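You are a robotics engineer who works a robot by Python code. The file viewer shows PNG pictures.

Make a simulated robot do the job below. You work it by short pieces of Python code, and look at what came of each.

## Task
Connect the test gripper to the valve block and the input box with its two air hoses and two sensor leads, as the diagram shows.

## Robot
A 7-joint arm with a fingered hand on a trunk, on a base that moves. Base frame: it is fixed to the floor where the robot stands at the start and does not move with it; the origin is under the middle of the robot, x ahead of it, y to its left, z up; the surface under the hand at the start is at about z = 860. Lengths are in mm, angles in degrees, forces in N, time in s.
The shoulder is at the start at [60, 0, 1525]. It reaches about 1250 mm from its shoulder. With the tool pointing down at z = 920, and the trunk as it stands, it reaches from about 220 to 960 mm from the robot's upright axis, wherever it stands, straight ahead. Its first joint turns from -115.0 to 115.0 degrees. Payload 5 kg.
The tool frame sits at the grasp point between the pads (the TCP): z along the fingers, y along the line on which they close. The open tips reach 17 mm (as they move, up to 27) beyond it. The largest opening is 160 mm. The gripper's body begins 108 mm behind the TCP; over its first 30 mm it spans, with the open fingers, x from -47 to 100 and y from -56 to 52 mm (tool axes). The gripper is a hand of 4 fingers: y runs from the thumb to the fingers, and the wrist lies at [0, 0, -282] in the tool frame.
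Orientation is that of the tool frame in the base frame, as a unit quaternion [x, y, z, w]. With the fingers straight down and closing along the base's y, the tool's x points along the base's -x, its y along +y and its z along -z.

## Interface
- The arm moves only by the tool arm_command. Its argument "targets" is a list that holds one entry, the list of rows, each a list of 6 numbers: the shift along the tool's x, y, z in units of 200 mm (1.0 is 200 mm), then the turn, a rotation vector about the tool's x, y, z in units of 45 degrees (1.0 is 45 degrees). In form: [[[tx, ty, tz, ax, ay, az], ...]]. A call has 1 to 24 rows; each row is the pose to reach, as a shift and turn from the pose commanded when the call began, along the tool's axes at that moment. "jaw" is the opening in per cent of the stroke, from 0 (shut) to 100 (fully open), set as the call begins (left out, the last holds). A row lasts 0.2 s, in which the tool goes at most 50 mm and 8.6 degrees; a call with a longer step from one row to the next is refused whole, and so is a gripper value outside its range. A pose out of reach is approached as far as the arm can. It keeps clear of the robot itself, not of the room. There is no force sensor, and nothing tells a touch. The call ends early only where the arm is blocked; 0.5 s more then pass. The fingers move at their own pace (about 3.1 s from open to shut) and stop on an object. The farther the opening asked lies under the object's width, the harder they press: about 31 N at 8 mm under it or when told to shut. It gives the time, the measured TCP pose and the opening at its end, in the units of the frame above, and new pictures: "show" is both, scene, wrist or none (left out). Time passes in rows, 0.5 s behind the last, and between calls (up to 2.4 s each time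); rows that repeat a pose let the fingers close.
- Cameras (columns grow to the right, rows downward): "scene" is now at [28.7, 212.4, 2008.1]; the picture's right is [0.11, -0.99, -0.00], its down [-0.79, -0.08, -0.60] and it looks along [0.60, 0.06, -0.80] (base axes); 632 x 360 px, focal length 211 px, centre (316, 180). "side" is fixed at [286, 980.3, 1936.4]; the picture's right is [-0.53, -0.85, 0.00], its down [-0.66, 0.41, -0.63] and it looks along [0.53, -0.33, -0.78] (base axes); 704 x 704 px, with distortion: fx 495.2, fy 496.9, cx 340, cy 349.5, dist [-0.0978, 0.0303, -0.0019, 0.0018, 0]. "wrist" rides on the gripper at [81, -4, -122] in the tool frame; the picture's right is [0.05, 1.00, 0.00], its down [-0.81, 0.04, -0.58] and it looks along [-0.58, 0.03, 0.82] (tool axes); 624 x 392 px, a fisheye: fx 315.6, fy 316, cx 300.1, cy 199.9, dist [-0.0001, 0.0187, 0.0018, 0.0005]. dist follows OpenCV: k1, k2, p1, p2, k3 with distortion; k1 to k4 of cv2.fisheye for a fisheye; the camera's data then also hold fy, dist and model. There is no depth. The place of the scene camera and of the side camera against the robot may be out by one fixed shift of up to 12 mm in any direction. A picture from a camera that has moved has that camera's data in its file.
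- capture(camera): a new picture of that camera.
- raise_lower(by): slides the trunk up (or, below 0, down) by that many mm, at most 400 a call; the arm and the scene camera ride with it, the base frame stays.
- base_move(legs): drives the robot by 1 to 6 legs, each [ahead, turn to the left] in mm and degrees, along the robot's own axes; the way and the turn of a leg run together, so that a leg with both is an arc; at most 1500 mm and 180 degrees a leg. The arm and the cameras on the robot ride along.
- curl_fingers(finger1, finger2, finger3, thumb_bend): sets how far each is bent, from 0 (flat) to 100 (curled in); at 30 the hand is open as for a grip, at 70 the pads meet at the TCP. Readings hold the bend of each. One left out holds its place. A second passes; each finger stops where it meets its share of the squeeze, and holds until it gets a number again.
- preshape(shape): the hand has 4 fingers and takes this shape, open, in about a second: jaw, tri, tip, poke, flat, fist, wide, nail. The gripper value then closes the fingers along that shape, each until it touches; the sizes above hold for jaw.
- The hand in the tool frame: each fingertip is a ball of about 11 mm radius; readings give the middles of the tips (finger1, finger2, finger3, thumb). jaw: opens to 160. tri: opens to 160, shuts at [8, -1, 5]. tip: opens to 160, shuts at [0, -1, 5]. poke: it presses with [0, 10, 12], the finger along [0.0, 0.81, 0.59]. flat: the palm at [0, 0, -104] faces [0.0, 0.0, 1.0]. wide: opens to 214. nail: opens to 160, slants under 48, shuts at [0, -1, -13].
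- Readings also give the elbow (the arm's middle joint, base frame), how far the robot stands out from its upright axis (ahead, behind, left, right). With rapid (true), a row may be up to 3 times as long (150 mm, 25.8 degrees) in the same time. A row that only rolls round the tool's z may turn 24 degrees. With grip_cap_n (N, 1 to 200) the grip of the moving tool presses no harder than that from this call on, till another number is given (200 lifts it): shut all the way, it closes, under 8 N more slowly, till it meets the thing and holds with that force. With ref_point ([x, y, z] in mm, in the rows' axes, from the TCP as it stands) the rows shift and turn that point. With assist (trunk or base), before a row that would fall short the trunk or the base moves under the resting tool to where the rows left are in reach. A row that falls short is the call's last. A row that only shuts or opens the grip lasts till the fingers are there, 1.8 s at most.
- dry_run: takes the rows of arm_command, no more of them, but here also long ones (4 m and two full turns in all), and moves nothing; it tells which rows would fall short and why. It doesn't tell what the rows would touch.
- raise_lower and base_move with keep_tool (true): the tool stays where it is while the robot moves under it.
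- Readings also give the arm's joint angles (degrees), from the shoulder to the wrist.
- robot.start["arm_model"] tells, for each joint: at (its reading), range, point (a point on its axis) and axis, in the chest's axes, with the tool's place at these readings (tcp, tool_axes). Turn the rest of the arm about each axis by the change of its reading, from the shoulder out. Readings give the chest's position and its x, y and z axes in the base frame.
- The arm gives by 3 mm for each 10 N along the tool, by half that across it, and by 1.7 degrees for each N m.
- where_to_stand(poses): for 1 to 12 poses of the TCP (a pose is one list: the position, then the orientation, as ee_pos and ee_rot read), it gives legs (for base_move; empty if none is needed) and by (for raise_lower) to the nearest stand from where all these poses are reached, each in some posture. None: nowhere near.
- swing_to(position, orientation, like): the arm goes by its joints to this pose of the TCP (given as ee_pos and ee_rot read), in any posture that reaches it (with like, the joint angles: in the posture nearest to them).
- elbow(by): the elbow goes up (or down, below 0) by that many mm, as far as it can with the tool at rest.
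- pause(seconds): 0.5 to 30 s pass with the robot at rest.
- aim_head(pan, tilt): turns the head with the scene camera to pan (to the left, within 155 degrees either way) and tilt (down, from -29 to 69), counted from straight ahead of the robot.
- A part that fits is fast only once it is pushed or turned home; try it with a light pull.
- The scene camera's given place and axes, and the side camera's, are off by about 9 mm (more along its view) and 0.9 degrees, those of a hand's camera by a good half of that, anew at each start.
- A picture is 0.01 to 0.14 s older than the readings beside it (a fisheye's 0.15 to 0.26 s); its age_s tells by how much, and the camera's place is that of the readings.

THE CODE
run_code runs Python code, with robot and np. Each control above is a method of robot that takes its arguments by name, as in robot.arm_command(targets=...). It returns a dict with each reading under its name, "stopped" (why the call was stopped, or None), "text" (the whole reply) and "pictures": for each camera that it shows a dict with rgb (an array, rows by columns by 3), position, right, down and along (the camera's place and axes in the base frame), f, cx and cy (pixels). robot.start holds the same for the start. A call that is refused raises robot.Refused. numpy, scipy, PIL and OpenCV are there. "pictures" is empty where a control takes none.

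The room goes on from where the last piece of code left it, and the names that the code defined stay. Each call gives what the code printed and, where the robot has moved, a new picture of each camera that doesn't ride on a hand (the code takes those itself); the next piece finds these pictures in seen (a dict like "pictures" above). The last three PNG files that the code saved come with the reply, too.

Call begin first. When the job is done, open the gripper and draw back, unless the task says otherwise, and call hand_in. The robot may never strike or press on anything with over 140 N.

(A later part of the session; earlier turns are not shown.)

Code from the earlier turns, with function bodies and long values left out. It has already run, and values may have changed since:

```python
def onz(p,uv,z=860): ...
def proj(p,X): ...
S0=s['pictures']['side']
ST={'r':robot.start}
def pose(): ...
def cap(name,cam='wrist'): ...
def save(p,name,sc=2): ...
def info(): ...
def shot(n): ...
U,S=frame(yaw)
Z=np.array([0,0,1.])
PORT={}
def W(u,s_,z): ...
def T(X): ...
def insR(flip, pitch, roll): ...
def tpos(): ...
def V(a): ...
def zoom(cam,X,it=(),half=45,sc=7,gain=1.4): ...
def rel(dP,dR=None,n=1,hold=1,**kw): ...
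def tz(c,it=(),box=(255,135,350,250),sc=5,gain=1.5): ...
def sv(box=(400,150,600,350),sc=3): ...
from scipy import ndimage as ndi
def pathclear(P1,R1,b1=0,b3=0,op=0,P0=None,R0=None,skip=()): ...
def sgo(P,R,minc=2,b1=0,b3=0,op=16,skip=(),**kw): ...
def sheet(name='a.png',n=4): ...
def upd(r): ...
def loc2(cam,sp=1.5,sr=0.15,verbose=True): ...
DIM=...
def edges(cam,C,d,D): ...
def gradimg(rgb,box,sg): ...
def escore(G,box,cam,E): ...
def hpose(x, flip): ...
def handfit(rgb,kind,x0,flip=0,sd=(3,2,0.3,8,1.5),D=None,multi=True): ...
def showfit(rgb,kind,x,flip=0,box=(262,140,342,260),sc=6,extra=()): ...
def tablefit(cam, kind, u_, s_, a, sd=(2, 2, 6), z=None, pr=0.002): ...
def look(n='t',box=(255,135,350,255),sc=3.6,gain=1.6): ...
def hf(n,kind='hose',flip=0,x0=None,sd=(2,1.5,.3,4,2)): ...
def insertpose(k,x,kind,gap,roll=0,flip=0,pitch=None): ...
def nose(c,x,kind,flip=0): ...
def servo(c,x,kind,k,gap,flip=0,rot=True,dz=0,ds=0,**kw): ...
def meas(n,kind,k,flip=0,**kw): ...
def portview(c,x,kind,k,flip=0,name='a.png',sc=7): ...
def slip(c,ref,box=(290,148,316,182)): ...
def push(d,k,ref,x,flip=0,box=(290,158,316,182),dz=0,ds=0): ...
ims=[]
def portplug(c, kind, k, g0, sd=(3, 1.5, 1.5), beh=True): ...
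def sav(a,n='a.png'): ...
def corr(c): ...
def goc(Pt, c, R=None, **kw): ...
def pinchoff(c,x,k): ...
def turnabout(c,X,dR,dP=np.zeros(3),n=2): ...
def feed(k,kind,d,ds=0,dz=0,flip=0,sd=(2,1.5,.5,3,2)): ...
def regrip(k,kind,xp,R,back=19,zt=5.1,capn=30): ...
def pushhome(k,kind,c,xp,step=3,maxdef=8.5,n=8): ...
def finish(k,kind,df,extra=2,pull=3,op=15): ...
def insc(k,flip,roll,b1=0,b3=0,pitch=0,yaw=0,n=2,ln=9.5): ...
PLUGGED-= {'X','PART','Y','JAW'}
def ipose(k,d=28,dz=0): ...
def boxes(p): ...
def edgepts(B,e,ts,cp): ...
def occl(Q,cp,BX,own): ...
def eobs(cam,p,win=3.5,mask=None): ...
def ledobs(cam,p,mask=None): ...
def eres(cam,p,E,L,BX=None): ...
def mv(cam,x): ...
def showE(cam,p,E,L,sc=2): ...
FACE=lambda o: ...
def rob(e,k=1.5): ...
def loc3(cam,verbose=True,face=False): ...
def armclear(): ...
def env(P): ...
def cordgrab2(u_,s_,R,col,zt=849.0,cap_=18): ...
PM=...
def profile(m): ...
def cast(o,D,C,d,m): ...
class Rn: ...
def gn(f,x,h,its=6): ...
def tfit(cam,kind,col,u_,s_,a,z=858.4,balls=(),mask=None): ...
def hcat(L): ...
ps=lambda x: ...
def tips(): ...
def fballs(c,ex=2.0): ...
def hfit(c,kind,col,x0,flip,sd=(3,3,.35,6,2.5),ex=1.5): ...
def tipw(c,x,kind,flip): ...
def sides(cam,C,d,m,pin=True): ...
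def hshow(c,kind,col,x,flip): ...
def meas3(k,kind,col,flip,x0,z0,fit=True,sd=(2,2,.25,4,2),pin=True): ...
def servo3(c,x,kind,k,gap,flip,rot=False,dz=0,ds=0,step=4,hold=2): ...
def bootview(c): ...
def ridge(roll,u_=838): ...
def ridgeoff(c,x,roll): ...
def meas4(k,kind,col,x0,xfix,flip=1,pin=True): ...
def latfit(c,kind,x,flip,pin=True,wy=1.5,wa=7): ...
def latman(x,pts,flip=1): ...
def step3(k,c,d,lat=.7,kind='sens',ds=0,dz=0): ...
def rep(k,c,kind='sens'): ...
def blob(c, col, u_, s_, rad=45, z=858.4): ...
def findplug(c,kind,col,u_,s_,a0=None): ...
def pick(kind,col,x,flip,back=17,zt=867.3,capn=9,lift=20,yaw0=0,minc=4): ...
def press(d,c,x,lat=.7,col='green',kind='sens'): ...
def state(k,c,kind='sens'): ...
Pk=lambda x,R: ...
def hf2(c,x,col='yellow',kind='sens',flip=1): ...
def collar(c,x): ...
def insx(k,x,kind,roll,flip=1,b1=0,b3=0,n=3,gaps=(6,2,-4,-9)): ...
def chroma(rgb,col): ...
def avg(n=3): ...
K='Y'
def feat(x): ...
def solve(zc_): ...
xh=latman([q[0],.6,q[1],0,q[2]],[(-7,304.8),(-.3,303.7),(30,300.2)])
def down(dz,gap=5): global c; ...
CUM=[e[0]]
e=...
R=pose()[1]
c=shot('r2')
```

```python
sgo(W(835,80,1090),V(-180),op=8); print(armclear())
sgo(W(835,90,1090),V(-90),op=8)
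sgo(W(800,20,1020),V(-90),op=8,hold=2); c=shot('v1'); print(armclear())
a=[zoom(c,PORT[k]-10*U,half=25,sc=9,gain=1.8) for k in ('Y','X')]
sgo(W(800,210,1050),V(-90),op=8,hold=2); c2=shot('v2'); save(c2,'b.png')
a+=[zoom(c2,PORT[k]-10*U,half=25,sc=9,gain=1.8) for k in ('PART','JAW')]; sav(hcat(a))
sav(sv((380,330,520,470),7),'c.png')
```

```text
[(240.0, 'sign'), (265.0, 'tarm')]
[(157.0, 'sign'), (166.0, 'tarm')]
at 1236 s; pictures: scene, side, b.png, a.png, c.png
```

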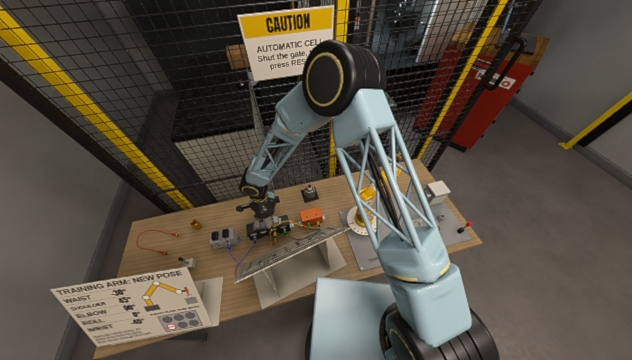

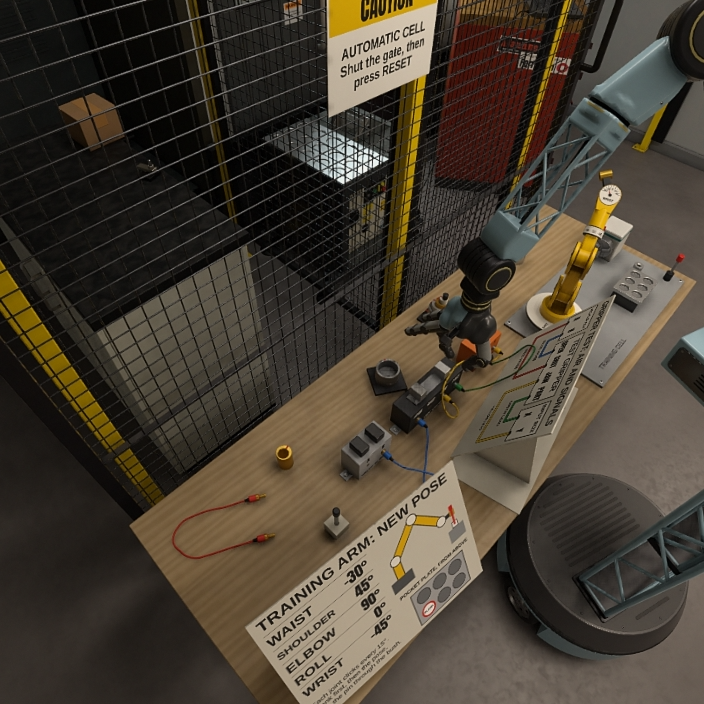

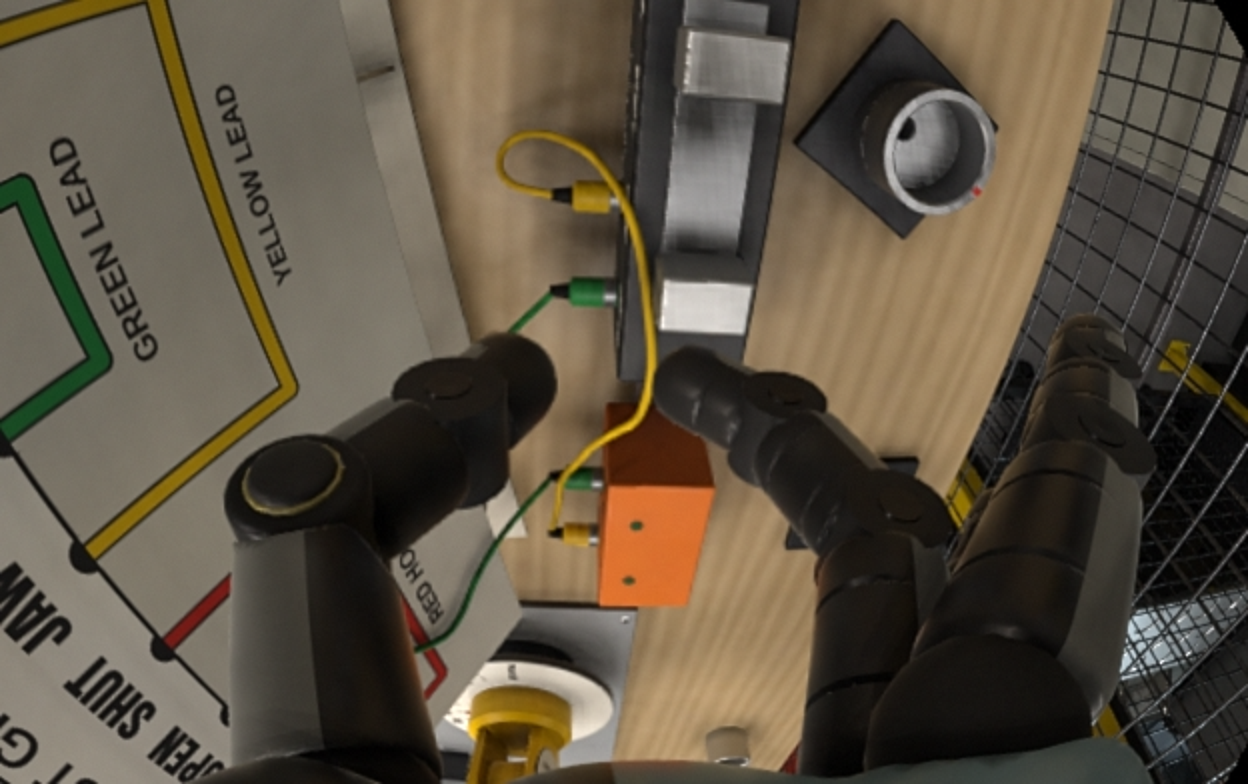

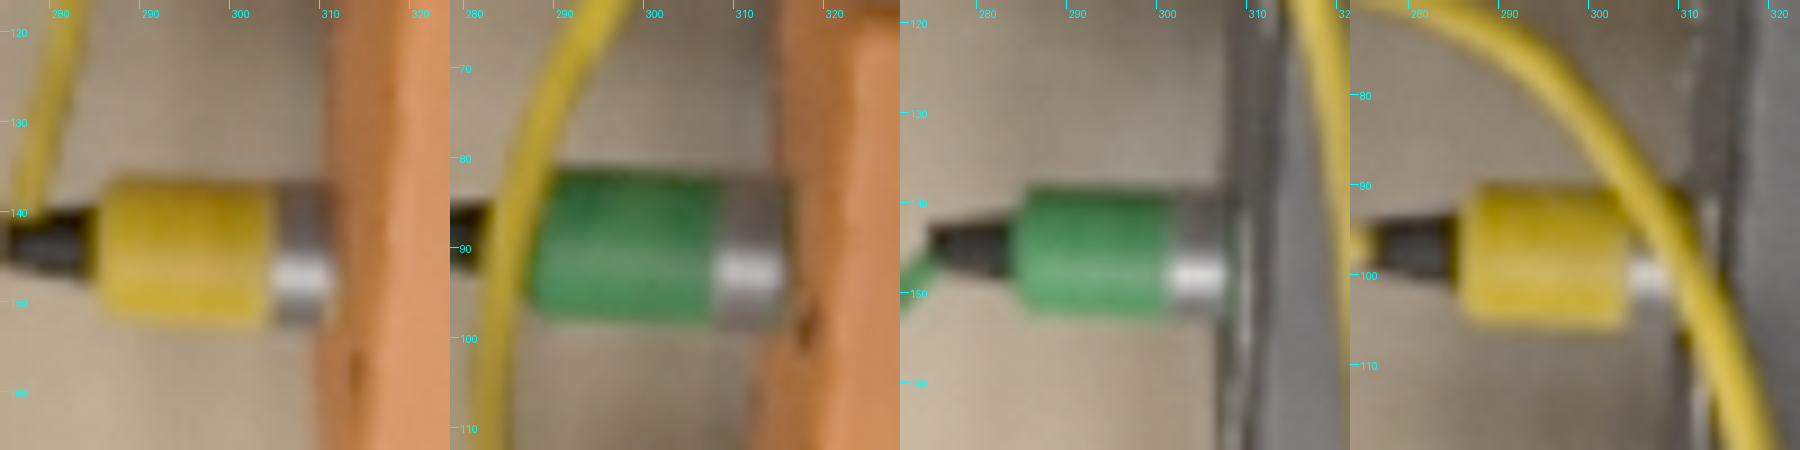

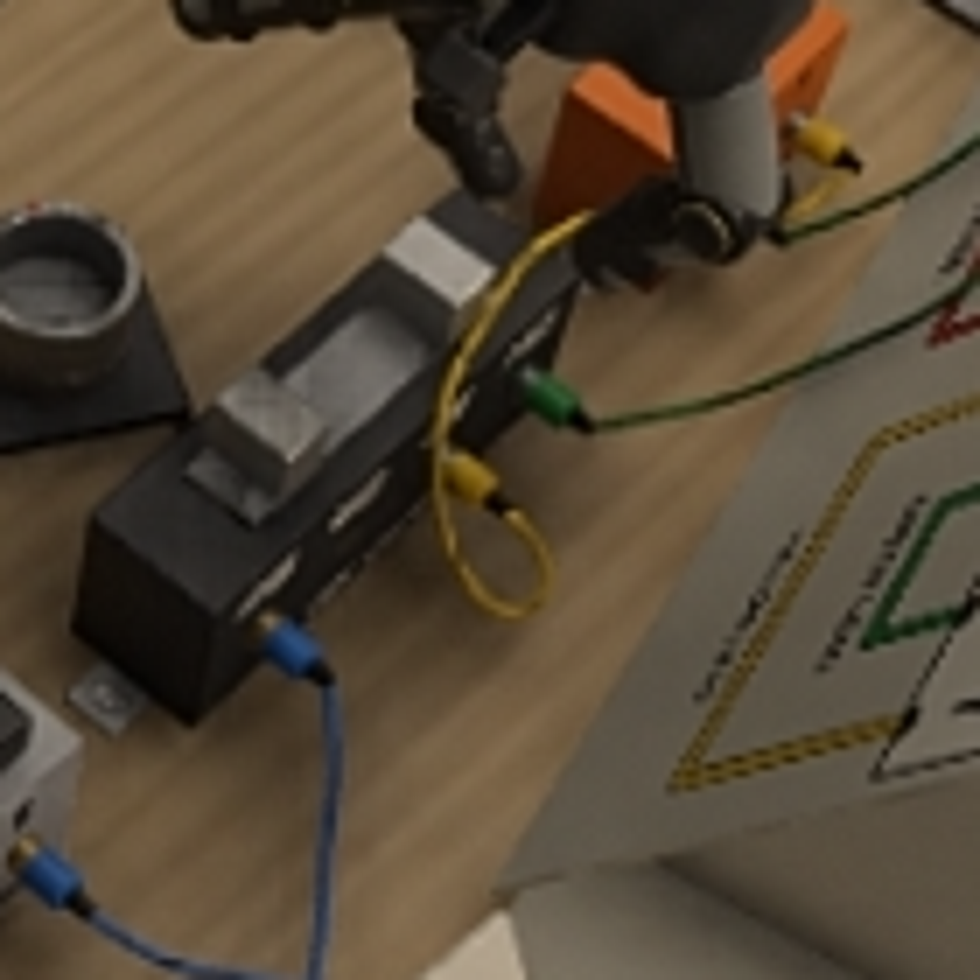

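```python
print(PM['hose'],DIM); 
for k in ('SHUT','A'):
  for flip in (0,1):
    for pit in (0,-10,-20,-30):
        best=max([(insx(k,[17,.5,6,0,pit],'hose',r,flip)[0][0],r) for r in range(-12,33,3)])
        print(k,flip,pit,best[1],insx(k,[17,.5,6,0,pit],'hose',best[1],flip,n=4))
```

```text
{'ln': 17.0, 'rn': 3.75, 'lf': -0.6, 'lc0': 0.3, 'lc': 6.6, 'rc': 7.9, 'rb': 7.5, 'lb': 23.4, 'fr': 1.5, 'r0': 4.1, 'r1': 3.0, 'le': 32.0} {'hose': {'ln': np.float64(16.98), 'rn': np.float64(3.7399999999999998), 'lc': np.float64(6.63), 'rc': np.float64(7.930000000000001), 'lb': np.float64(23.42), 'rb': np.float64(7.550000000000001), 'le': 32.0, 'r0': np.float64(4.1000000000000005), 'r1': np.float64(2.96)}, 'sens': {'ln': 9.5, 'rn': 2.7, 'lc': 5.5, 'rc': 7.7, 'lb': 23.0, 'rb': 7.4, 'le': 32.0, 'r0': 4.2, 'r1': 3.0}}
SHUT 0 0 3 [(2.2, 'plugOPEN', 'f2'), (2.7, 'plugJAW', 'th'), (9.4, 'valve', 'f3'), (13.4, 'sign', 'cam')]
SHUT 0 -10 -12 [(-9.1, 'sign', 'cam'), (-5.9, 'plugOPEN', 'f2'), (5.3, 'valve', 'f3'), (7.8, 'plugJAW', 'th')]
SHUT 0 -20 21 [(-14.3, 'sign', 'cam'), (-2.8, 'plugJAW', 'th'), (10.8, 'plugOPEN', 'f2'), (26.7, 'plugPART', 'th')]
SHUT 0 -30 -12 [(-14.5, 'sign', 'cam'), (-3.9, 'plugOPEN', 'f2'), (6.9, 'valve', 'f3'), (7.8, 'plugJAW', 'th')]
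SHUT 1 0 12 [(-2.5, 'jaws', 'f1'), (-1.8, 'plugOPEN', 'th'), (-0.2, 'grip', 'f1'), (6.9, 'plugJAW', 'f2')]
SHUT 1 -10 12 [(-0.6, 'plugOPEN', 'th'), (3.4, 'sign', 'f3'), (4.6, 'grip', 'f1'), (7.1, 'plugJAW', 'f2')]
SHUT 1 -20 15 [(-0.7, 'plugOPEN', 'th'), (1.7, 'sign', 'f3'), (8.5, 'plugJAW', 'f2'), (16.2, 'grip', 'f1')]
SHUT 1 -30 27 [(-9.7, 'sign', 'palm'), (-6.9, 'plugOPEN', 'th'), (12.7, 'plugJAW', 'f2'), (19.8, 'jaws', 'f1')]
A 0 0 0 [(3.3, 'lever', 'f1'), (3.9, 'plugB', 'th'), (19.4, 'sol', 'th'), (51.4, 'table', 'f2')]
A 0 -10 -3 [(4.5, 'lever', 'f1'), (5.4, 'plugB', 'th'), (22.3, 'sign2', 'wrist'), (26.7, 'sol', 'th')]
A 0 -20 12 [(-0.0, 'sign2', 'wrist'), (0.5, 'plugB', 'th'), (10.1, 'lever', 'f1'), (34.4, 'sol', 'f2')]
A 0 -30 18 [(-0.9, 'plugB', 'th'), (10.3, 'sign2', 'wrist'), (12.8, 'lever', 'f1'), (25.3, 'sign', 'wrist')]
A 1 0 30 [(13.5, 'plugB', 'f2'), (23.2, 'sol', 'f1'), (33.3, 'lever', 'th'), (40.2, 'table', 'th')]
A 1 -10 21 [(10.8, 'plugB', 'f2'), (11.5, 'sign2', 'wrist'), (22.6, 'sol', 'f1'), (33.5, 'rib2', 'wrist')]
A 1 -20 -12 [(-4.1, 'plugB', 'f2'), (-0.8, 'sign2', 'wrist'), (5.4, 'grip', 'f1'), (16.0, 'table', 'f3')]
A 1 -30 -12 [(-16.3, 'sign2', 'wrist'), (-3.9, 'plugB', 'f2'), (7.3, 'grip', 'f1'), (9.8, 'table', 'f3')]
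at 1236 s; pictures: none, as the robot has not moved
```

```python
q=cap('s','side'); print(S0.keys())
m=chroma(q['rgb'],'yellow'); f=q['rgb'].astype(float); ms=ndi.gaussian_filter(np.clip(((f[...,0]+f[...,1])/2-f[...,2])/(f.max(2)+6)-0.42,0,1),0.7)
for uv in [(262,95),(250,83),(256,70),(270,66),(290,73),(303,87),(312,102),(320,125),(326,155),(325,190),(318,211),(300,222),(284,238)]:
    zs=np.arange(860,1010,1.); X=[onz(c2,np.array(uv,float),z) for z in zs]; P2=np.array([proj(S0,x) for x in X]); v=ndi.map_coordinates(ms,[P2[:,1],P2[:,0]],order=1)
    pk=[i for i in range(1,len(v)-1) if v[i]>v[i-1] and v[i]>=v[i+1] and v[i]>0.06]
    print(uv,[(T(X[i]).round(0).tolist(),round(v[i],2)) for i in pk])
```

```text
dict_keys(['position', 'right', 'down', 'along', 'f', 'cx', 'cy', 'fy', 'dist', 'model', 'age_s', 'rgb'])
(262, 95) []
(250, 83) []
(256, 70) [([762.0, 245.0, 914.0], np.float64(0.11)), ([764.0, 247.0, 928.0], np.float64(0.1))]
(270, 66) [([775.0, 251.0, 929.0], np.float64(0.23))]
(290, 73) [([791.0, 242.0, 910.0], np.float64(0.32)), ([791.0, 248.0, 939.0], np.float64(0.15)), ([791.0, 257.0, 981.0], np.float64(0.16)), ([791.0, 258.0, 986.0], np.float64(0.16))]
(303, 87) [([804.0, 220.0, 873.0], np.float64(0.3)), ([802.0, 232.0, 918.0], np.float64(0.19)), ([801.0, 241.0, 955.0], np.float64(0.16)), ([800.0, 249.0, 985.0], np.float64(0.17))]
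(312, 102) [([813.0, 208.0, 881.0], np.float64(0.18)), ([810.0, 221.0, 925.0], np.float64(0.16)), ([808.0, 231.0, 959.0], np.float64(0.16))]
(320, 125) [([824.0, 182.0, 876.0], np.float64(0.06)), ([821.0, 192.0, 903.0], np.float64(0.08)), ([818.0, 205.0, 936.0], np.float64(0.11))]
(326, 155) [([825.0, 176.0, 935.0], np.float64(0.1))]
(325, 190) [([834.0, 114.0, 895.0], np.float64(0.17)), ([828.0, 141.0, 937.0], np.float64(0.19))]
(318, 211) [([817.0, 155.0, 989.0], np.float64(0.15))]
(300, 222) []
(284, 238) [([791.0, 23.0, 872.0], np.float64(0.11))]
at 1236 s; pictures: none, as the robot has not moved
```

```python
R=V(-90); path=[(848,242,1010),(848,242,961),(795,240,959),(775,215,950),(768,175,942)]
for a,b in zip(path[:-1],path[1:]): print(b,pathclear(W(*b),R,P0=W(*a),R0=R,op=-6))
L=[]
sgo(W(*path[0]),R,op=8,jaw=2); 
for p in path[1:]:
    sgo(W(*p),R,op=-6,step=8,minc=2); L.append(sv((380,330,520,470),3))
c=shot('v'); save(c,'b.png'); sav(hcat(L))
```

```text
(848, 242, 961) (4.7, 'rail', 'th', np.float64(1.0))
(795, 240, 959) (4.7, 'rail', 'th', np.float64(0.0))
(775, 215, 950) (-0.1, 'jaws', 'f2', np.float64(1.0))
(768, 175, 942) (-0.4, 'jaws', 'f2', np.float64(0.2))
Traceback (most recent call last):
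  File "code233", line 6, in <module>
    sgo(W(*p),R,op=-6,step=8,minc=2); L.append(sv((380,330,520,470),3))
    ~~~^^^^^^^^^^^^^^^^^^^^^^^^^^^^^
  File "code32", line 8, in sgo
    if c[0]<minc: raise RuntimeError('clearance %s'%(c,))
                  ^^^^^^^^^^^^^^^^^^^^^^^^^^^^^^^^^^^^^^^
RuntimeError: clearance (-0.1, 'jaws', 'f2', np.float64(1.0))
at 1240 s; pictures: scene, side
```

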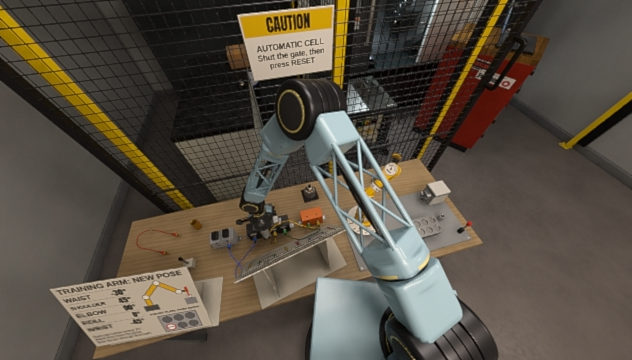

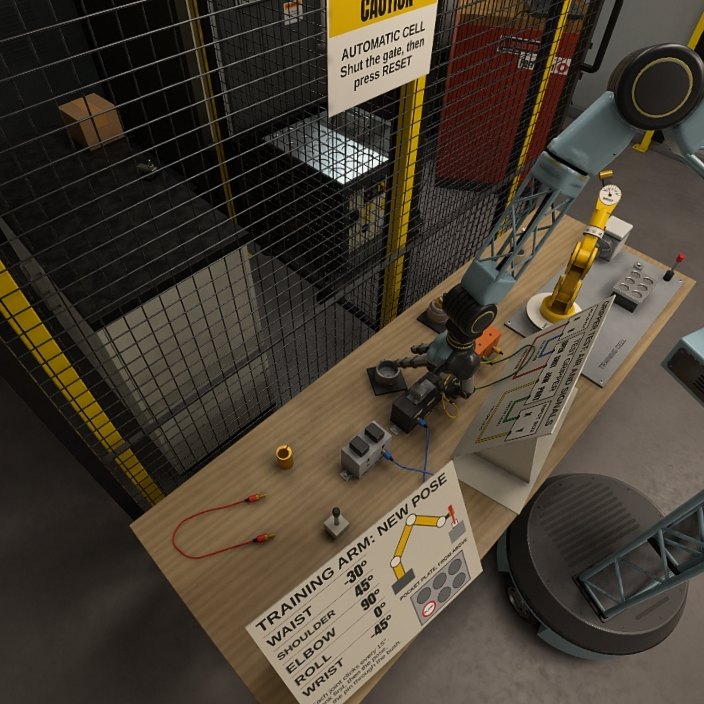

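```python
c=shot('v'); save(c,'b.png'); sav(sv((380,330,520,470),7)); print(tpos())
```

```text
[794.1 238.9 958.7]
at 1240 s; pictures: b.png, a.png
```

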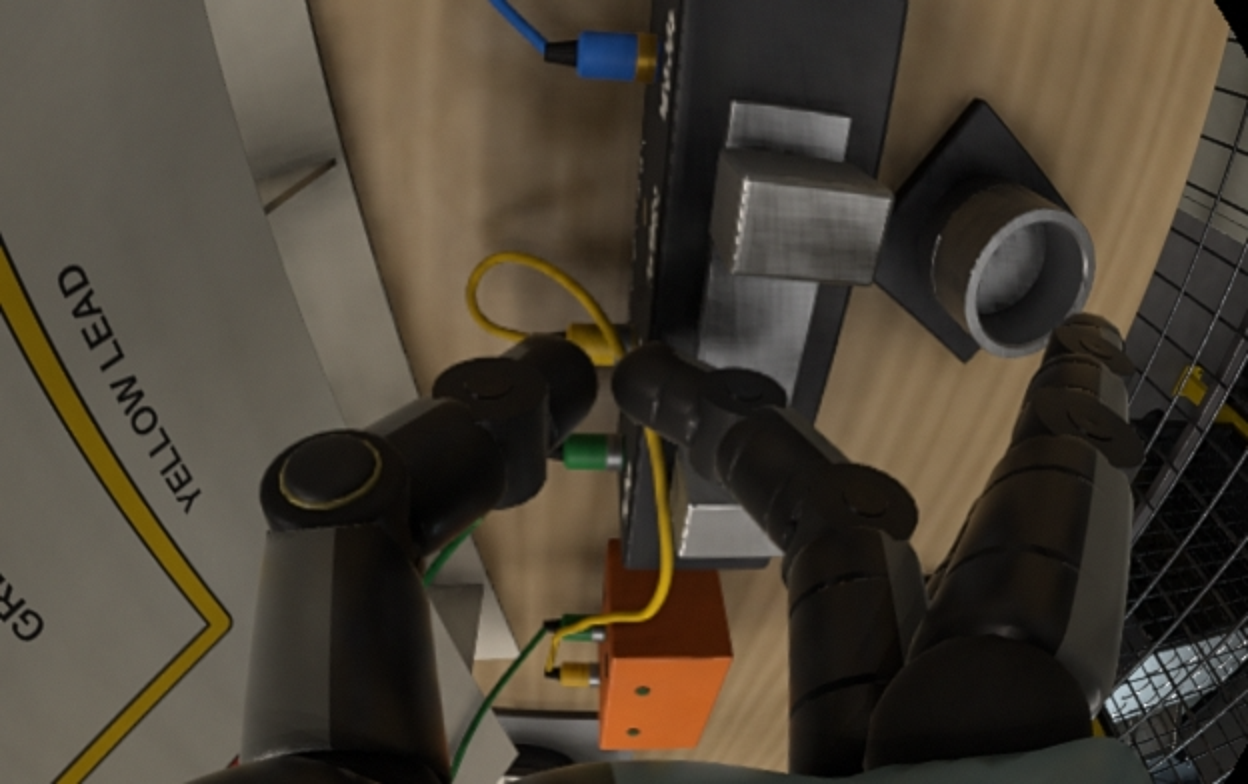

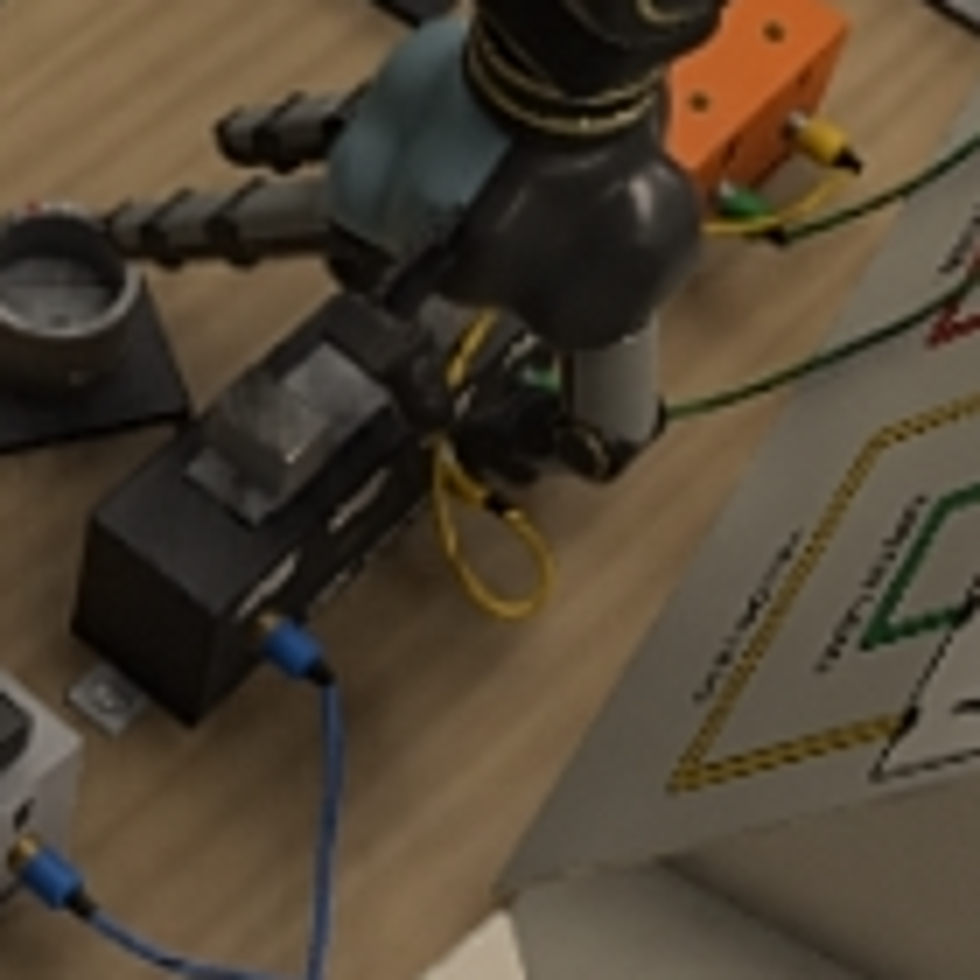

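```python
R=insR(1,0,18); path=[(778,300,1020),(778,292,925),(775,275,915),(772,240,916),(768,215,920),(764,185,924)]
for a,b in zip(path[:-1],path[1:]): print(b,pathclear(W(*b),R,P0=W(*a),R0=R,op=-6))
sgo(W(800,242,1020),V(-90),op=-6); sgo(W(*path[0]),R,op=-6,hold=2); c=shot('v'); save(c,'b.png')
```

```text
(778, 292, 925) (7.3, 'plugOPEN', 'th', np.float64(1.0))
(775, 275, 915) (7.3, 'plugOPEN', 'th', np.float64(0.0))
(772, 240, 916) (10.9, 'plugOPEN', 'th', np.float64(0.0))
(768, 215, 920) (9.1, 'plugJAW', 'th', np.float64(1.0))
(764, 185, 924) (6.9, 'plugJAW', 'th', np.float64(0.33))
at 1245 s; pictures: scene, side, b.png
```

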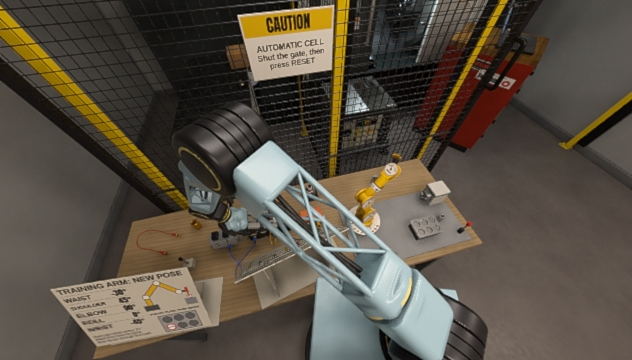

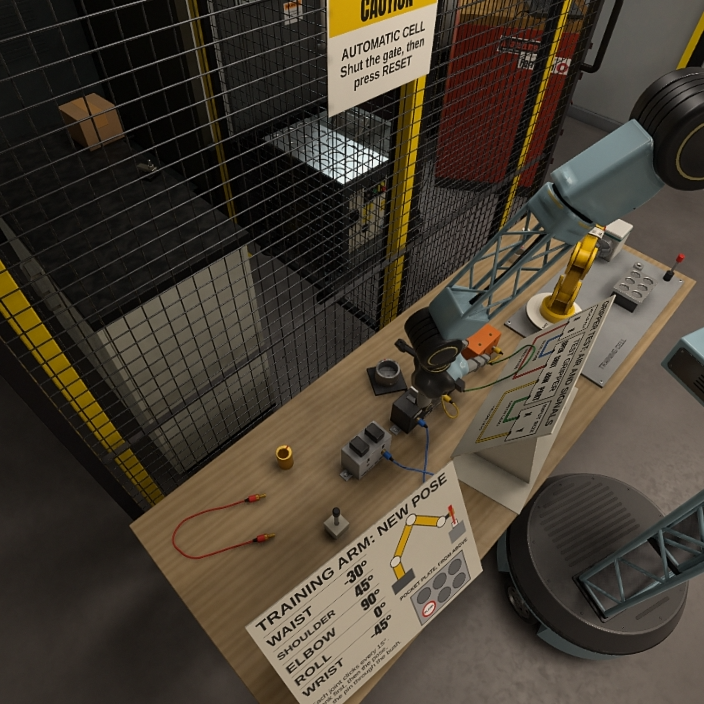

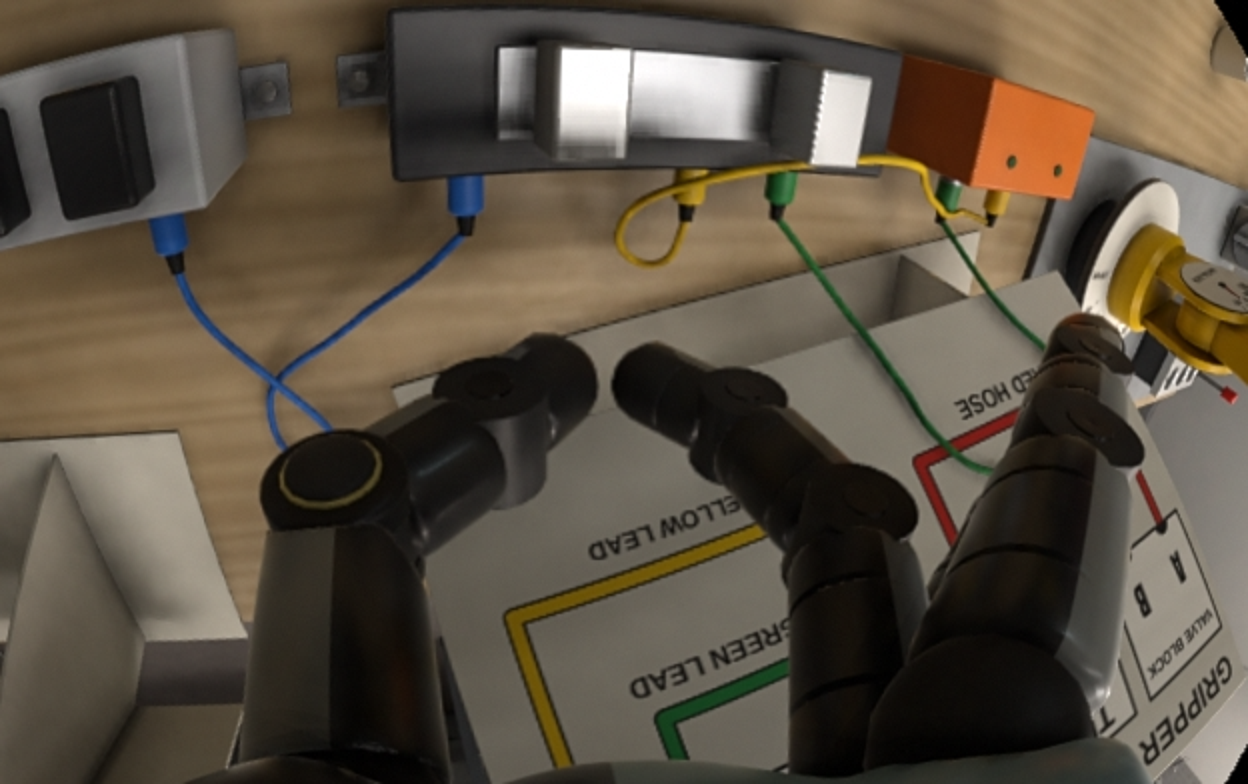

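```python
ms=ndi.gaussian_filter(chroma(c2['rgb'],'yellow'),0.6)
for uv in [(338,122),(326,131.5),(314,127),(309,116),(315,105),(328,98),(345,91),(365,87),(440,80),(460,86),(466,100)]:
    zs=np.arange(860,1000,1.); X=[onz(c,np.array(uv,float),z) for z in zs]; P2=np.array([proj(c2,x) for x in X]); v=ndi.map_coordinates(ms,[P2[:,1],P2[:,0]],order=1)
    pk=[i for i in range(1,len(v)-1) if v[i]>v[i-1] and v[i]>=v[i+1] and v[i]>0.3]
    print(uv,[(T(X[i]).round(0).tolist(),round(float(v[i]),2)) for i in pk])
```

```text
(338, 122) [([763.0, 217.0, 890.0], 0.81), ([791.0, 252.0, 959.0], 0.97)]
(326, 131.5) [([752.0, 227.0, 887.0], 0.67), ([777.0, 254.0, 944.0], 0.92)]
(314, 127) [([758.0, 240.0, 887.0], 0.68), ([760.0, 243.0, 893.0], 0.75), ([761.0, 243.0, 895.0], 0.75)]
(309, 116) [([760.0, 236.0, 862.0], 0.94), ([762.0, 238.0, 867.0], 0.95)]
(315, 105) [([780.0, 241.0, 888.0], 0.92)]
(328, 98) [([794.0, 240.0, 912.0], 0.99)]
(345, 91) [([790.0, 206.0, 876.0], 0.93), ([797.0, 220.0, 902.0], 1.0), ([798.0, 221.0, 905.0], 1.0), ([802.0, 228.0, 918.0], 0.93), ([804.0, 232.0, 925.0], 0.99)]
(365, 87) [([811.0, 222.0, 939.0], 1.0)]
(440, 80) [([825.0, 164.0, 957.0], 0.99)]
(460, 86) [([799.0, 37.0, 864.0], 0.83), ([802.0, 51.0, 877.0], 0.92), ([804.0, 57.0, 882.0], 0.93), ([805.0, 61.0, 886.0], 0.94), ([806.0, 68.0, 892.0], 0.94), ([806.0, 70.0, 894.0], 0.94), ([807.0, 73.0, 897.0], 0.95), ([808.0, 79.0, 902.0], 0.95), ([809.0, 83.0, 906.0], 0.95), ([810.0, 87.0, 909.0], 0.95), ([810.0, 89.0, 911.0], 0.94), ([811.0, 93.0, 915.0], 0.92), ([812.0, 98.0, 919.0], 0.86), ([814.0, 106.0, 927.0], 0.7), ([823.0, 145.0, 962.0], 1.0)]
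(466, 100) [([801.0, 95.0, 929.0], 0.78), ([802.0, 98.0, 932.0], 0.8), ([803.0, 102.0, 935.0], 0.8), ([804.0, 106.0, 939.0], 0.8), ([805.0, 111.0, 943.0], 0.79), ([806.0, 115.0, 946.0], 0.78), ([807.0, 118.0, 949.0], 0.79), ([810.0, 130.0, 959.0], 0.41), ([819.0, 165.0, 989.0], 1.0)]
at 1245 s; pictures: none, as the robot has not moved
```

```python
R=insR(1,0,18); path=[(778,300,1020),(772,285,925),(770,277,905),(770,258,903),(770,240,913),(766,215,918),(762,190,921)]
for a,b in zip(path[:-1],path[1:]): print(b,pathclear(W(*b),R,P0=W(*a),R0=R,op=-6))
ims.clear()
for p in path[1:]:
    sgo(W(*p),R,op=-6,step=8,minc=2); ims.append(tz(shot('v'),box=(230,120,420,260),sc=2.5,gain=1.6))
sgo(W(775,200,1010),R,op=-6,step=15); sgo(W(778,290,1020),R,op=-6,hold=2); c=shot('v'); save(c,'b.png'); sheet(n=3); sav(sv((380,330,520,470),6),'c.png')
```

```text
(772, 285, 925) (13.4, 'plugOPEN', 'th', np.float64(1.0))
(770, 277, 905) (4.9, 'plugOPEN', 'th', np.float64(1.0))
(770, 258, 903) (4.9, 'plugOPEN', 'th', np.float64(0.0))
(770, 240, 913) (10.6, 'plugJAW', 'f2', np.float64(0.67))
(766, 215, 918) (7.7, 'plugJAW', 'th', np.float64(1.0))
(762, 190, 921) (5.2, 'plugJAW', 'th', np.float64(0.33))
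at 1256 s; pictures: scene, side, b.png, a.png, c.png
```

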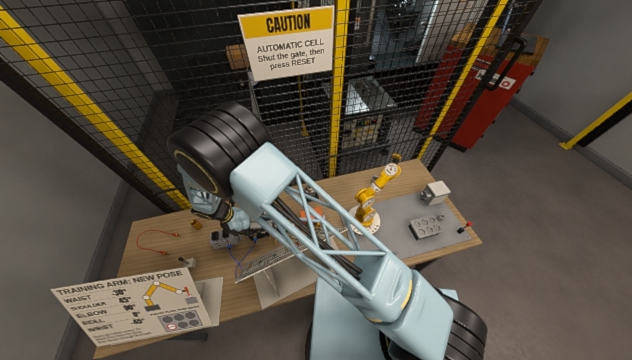

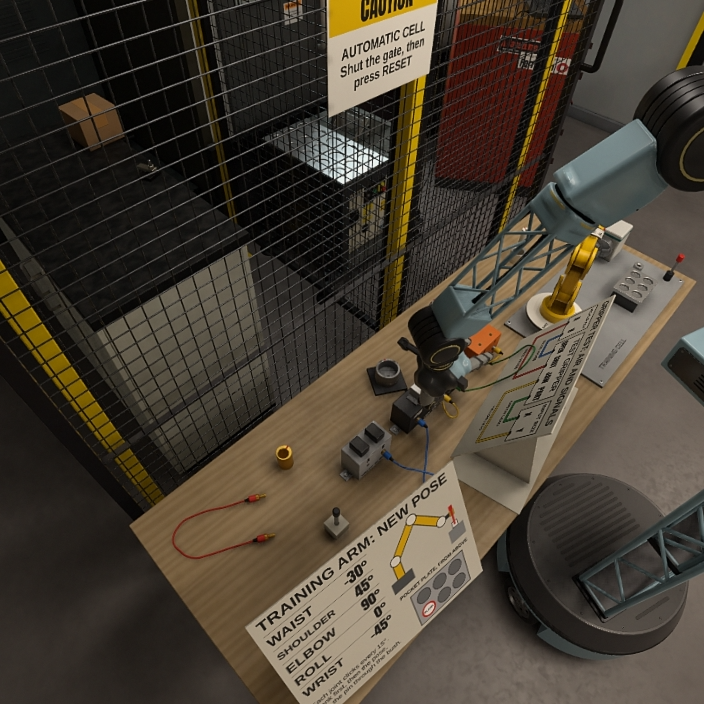

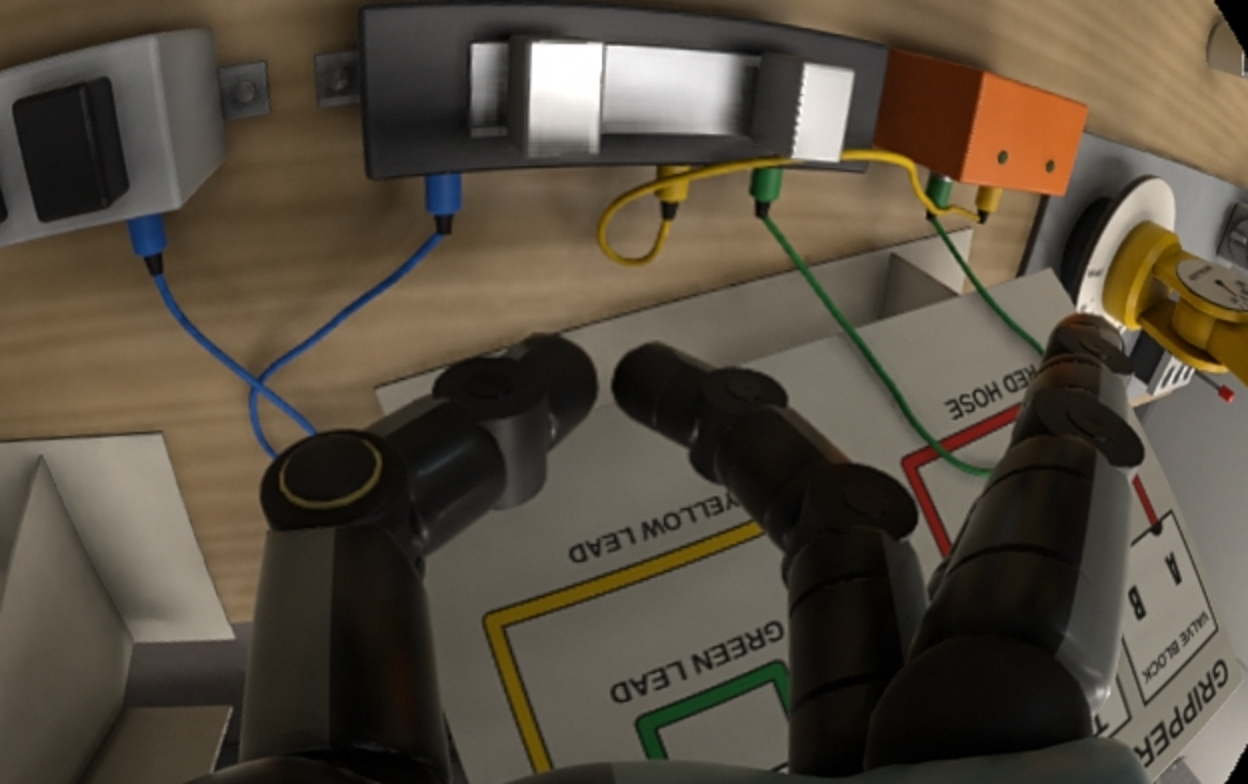

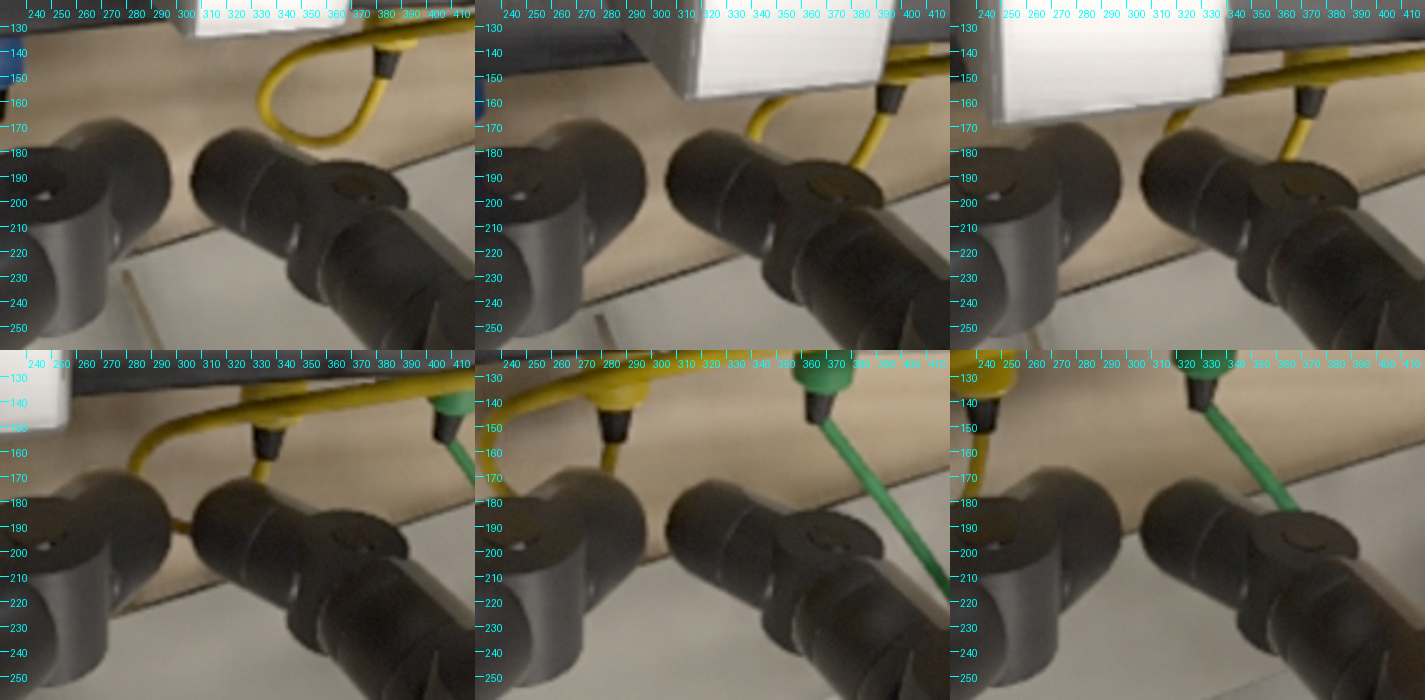

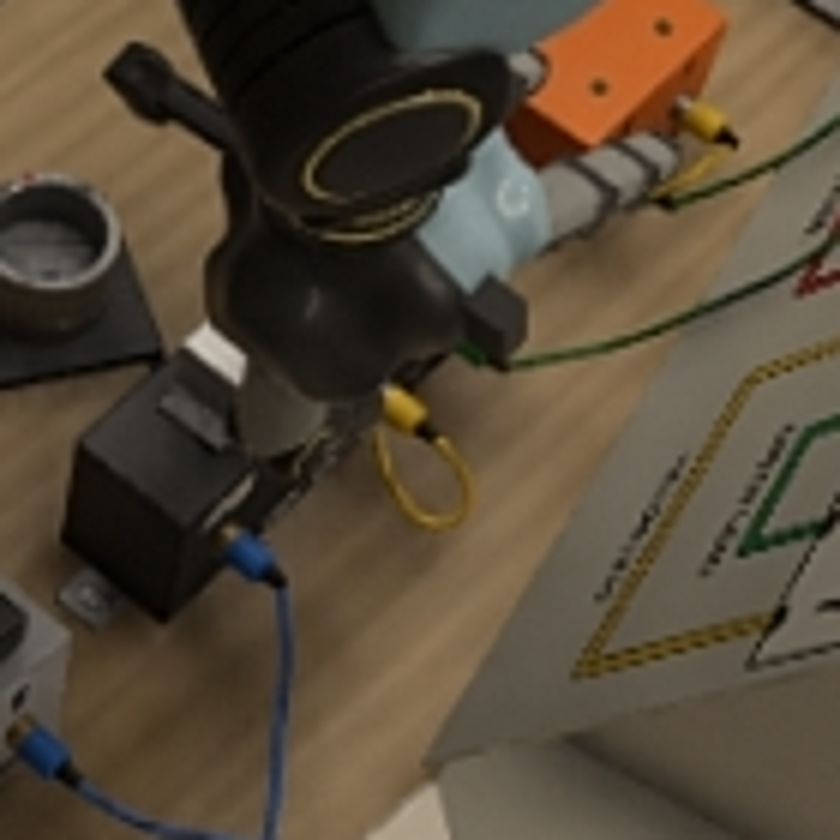

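```python
sgo(W(800,250,1250),V(-150),op=0); sgo(W(760,150,1400),V(-90),op=0); sgo(W(640,-60,1420),V(-45),op=0); info()
print({k:v for k,v in ST['r'].items() if k not in('pictures','text')})
r=robot.aim_head(pan=100,tilt=55); save(r['pictures']['scene'],'a.png',2)
r=robot.aim_head(pan=170-20,tilt=55); save(r['pictures']['scene'],'b.png',2)
```

```text
pos [638.4, 80.2, 1420.8] rot [0.278, 0.96, 0.001, -0.001] w 2.8 J [4.2, -11.8, 26.4, 132.2, 6.3, 58.5, -46.5] elbow [229.8, -5.8, 1905.9] base [226.6, -25.0, -7.0] chest [231.0, -28.3, 1410.0]
{'stopped': None, 'time': 1263.0, 'ee_pos': [638.4, 80.2, 1420.8], 'ee_rot': [0.278, 0.96, 0.001, -0.001], 'width': 2.8, 'shape': 'tip', 'bend': [1.0, 69.0, 1.0, 69.0], 'fingertips': [[29.8, 123.8, -13.8], [0.1, 11.7, 6.0], [-29.7, 123.8, -14.2], [0.3, -14.5, 3.7]], 'joint angles': [4.2, -11.8, 26.4, 132.2, 6.3, 58.5, -46.5], 'elbow': [229.8, -5.8, 1905.9], "joints allow a turn about the tool's z of": [100.0, -130.0], 'trunk travel left (down, up)': [-764.0, 226.0], 'robot x, y, heading': [226.6, -25.0, -7.0], 'stands out': [486.0, 310.0, 350.0, 350.0], 'chest position': [231.0, -28.3, 1410.0], 'chest axes': [[0.9917, -0.1287, -0.0003], [0.1287, 0.9917, -0.0005], [0.0003, 0.0004, 1.0]], 'head pan, tilt': [6.1, 53.0]}
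at 1267 s; pictures: scene, side, a.png, b.png
```

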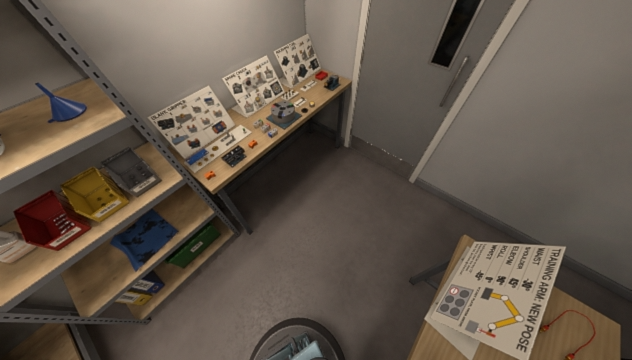

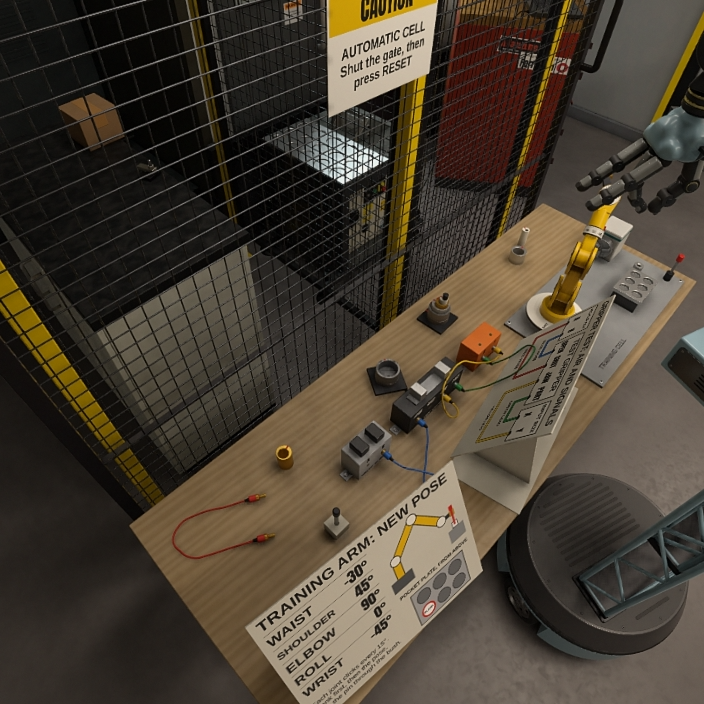

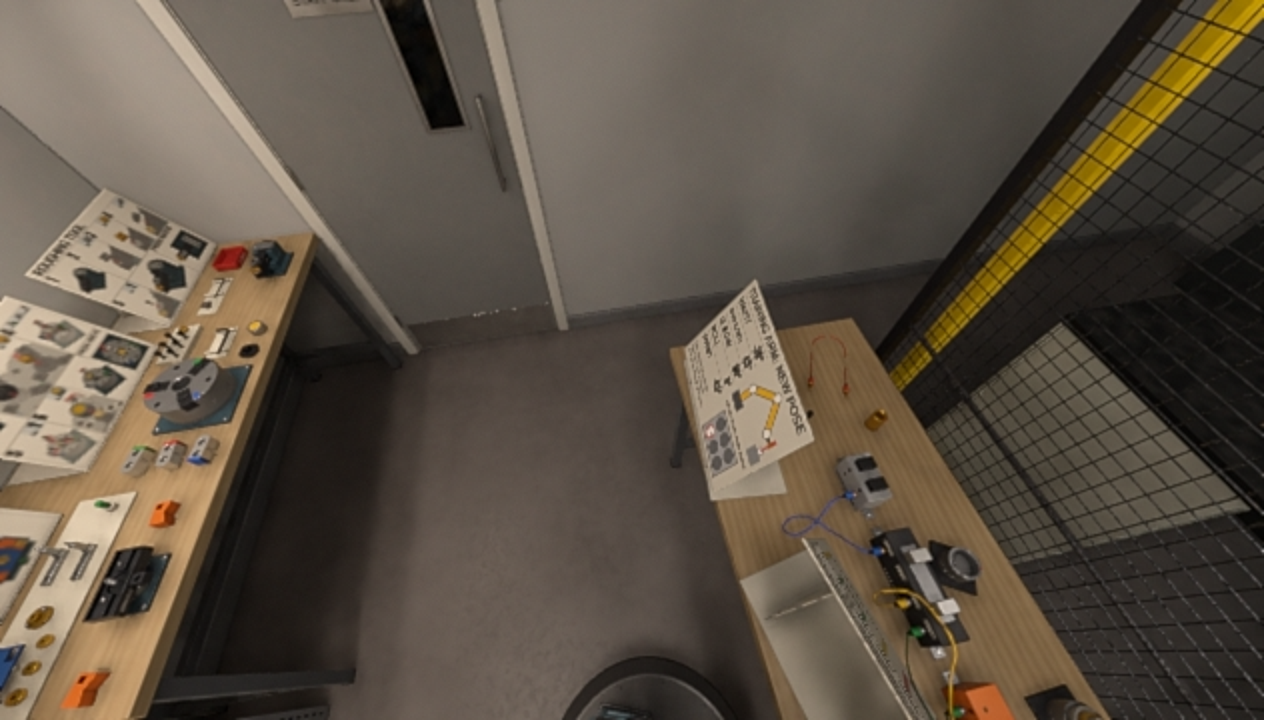

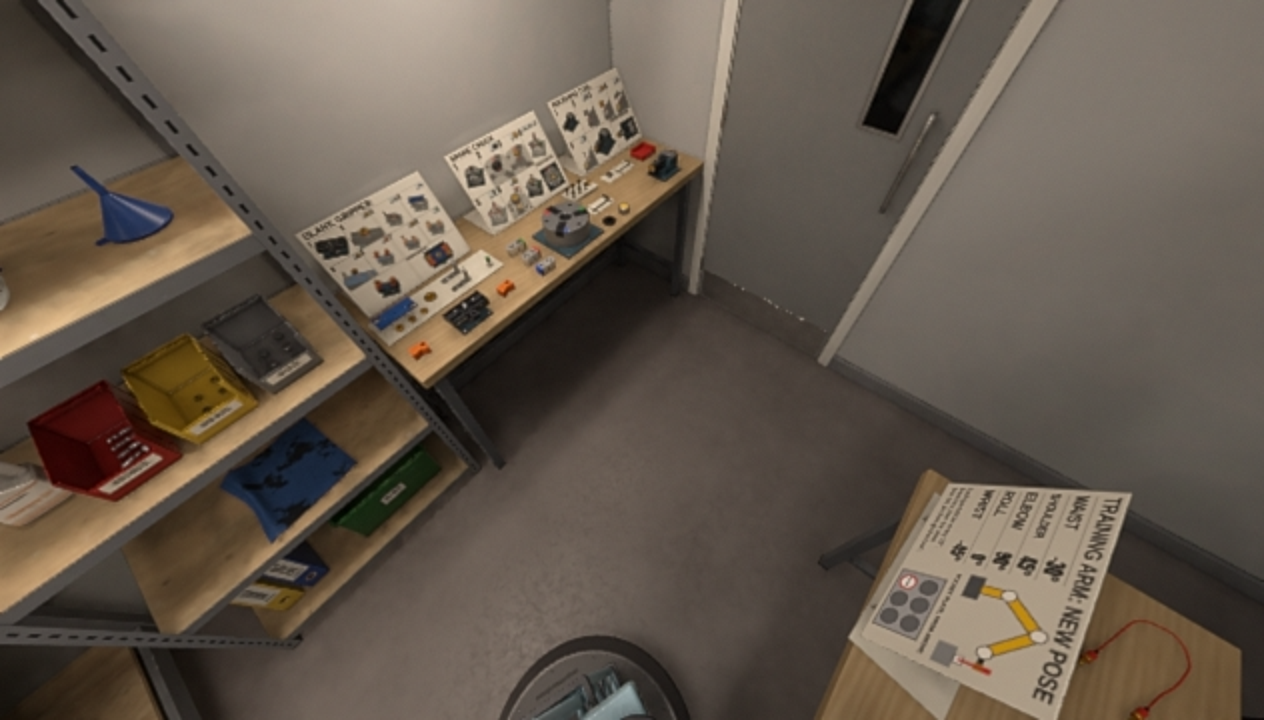

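```python
upd(robot.raise_lower(by=150)); robot.aim_head(pan=0,tilt=60)
r=robot.base_move(legs=[[0,55]]); print(r['stopped'],r['robot x, y, heading']); upd(r); a=sv((380,300,704,704),2)
r=robot.base_move(legs=[[0,57]]); print(r['stopped'],r['robot x, y, heading']); upd(r); sav(hcat([a,sv((380,300,704,704),2)]))
```

```text
None [228.6, -29.1, 47.7]
None [231.8, -32.8, 105.1]
at 1278 s; pictures: scene, side, a.png
```

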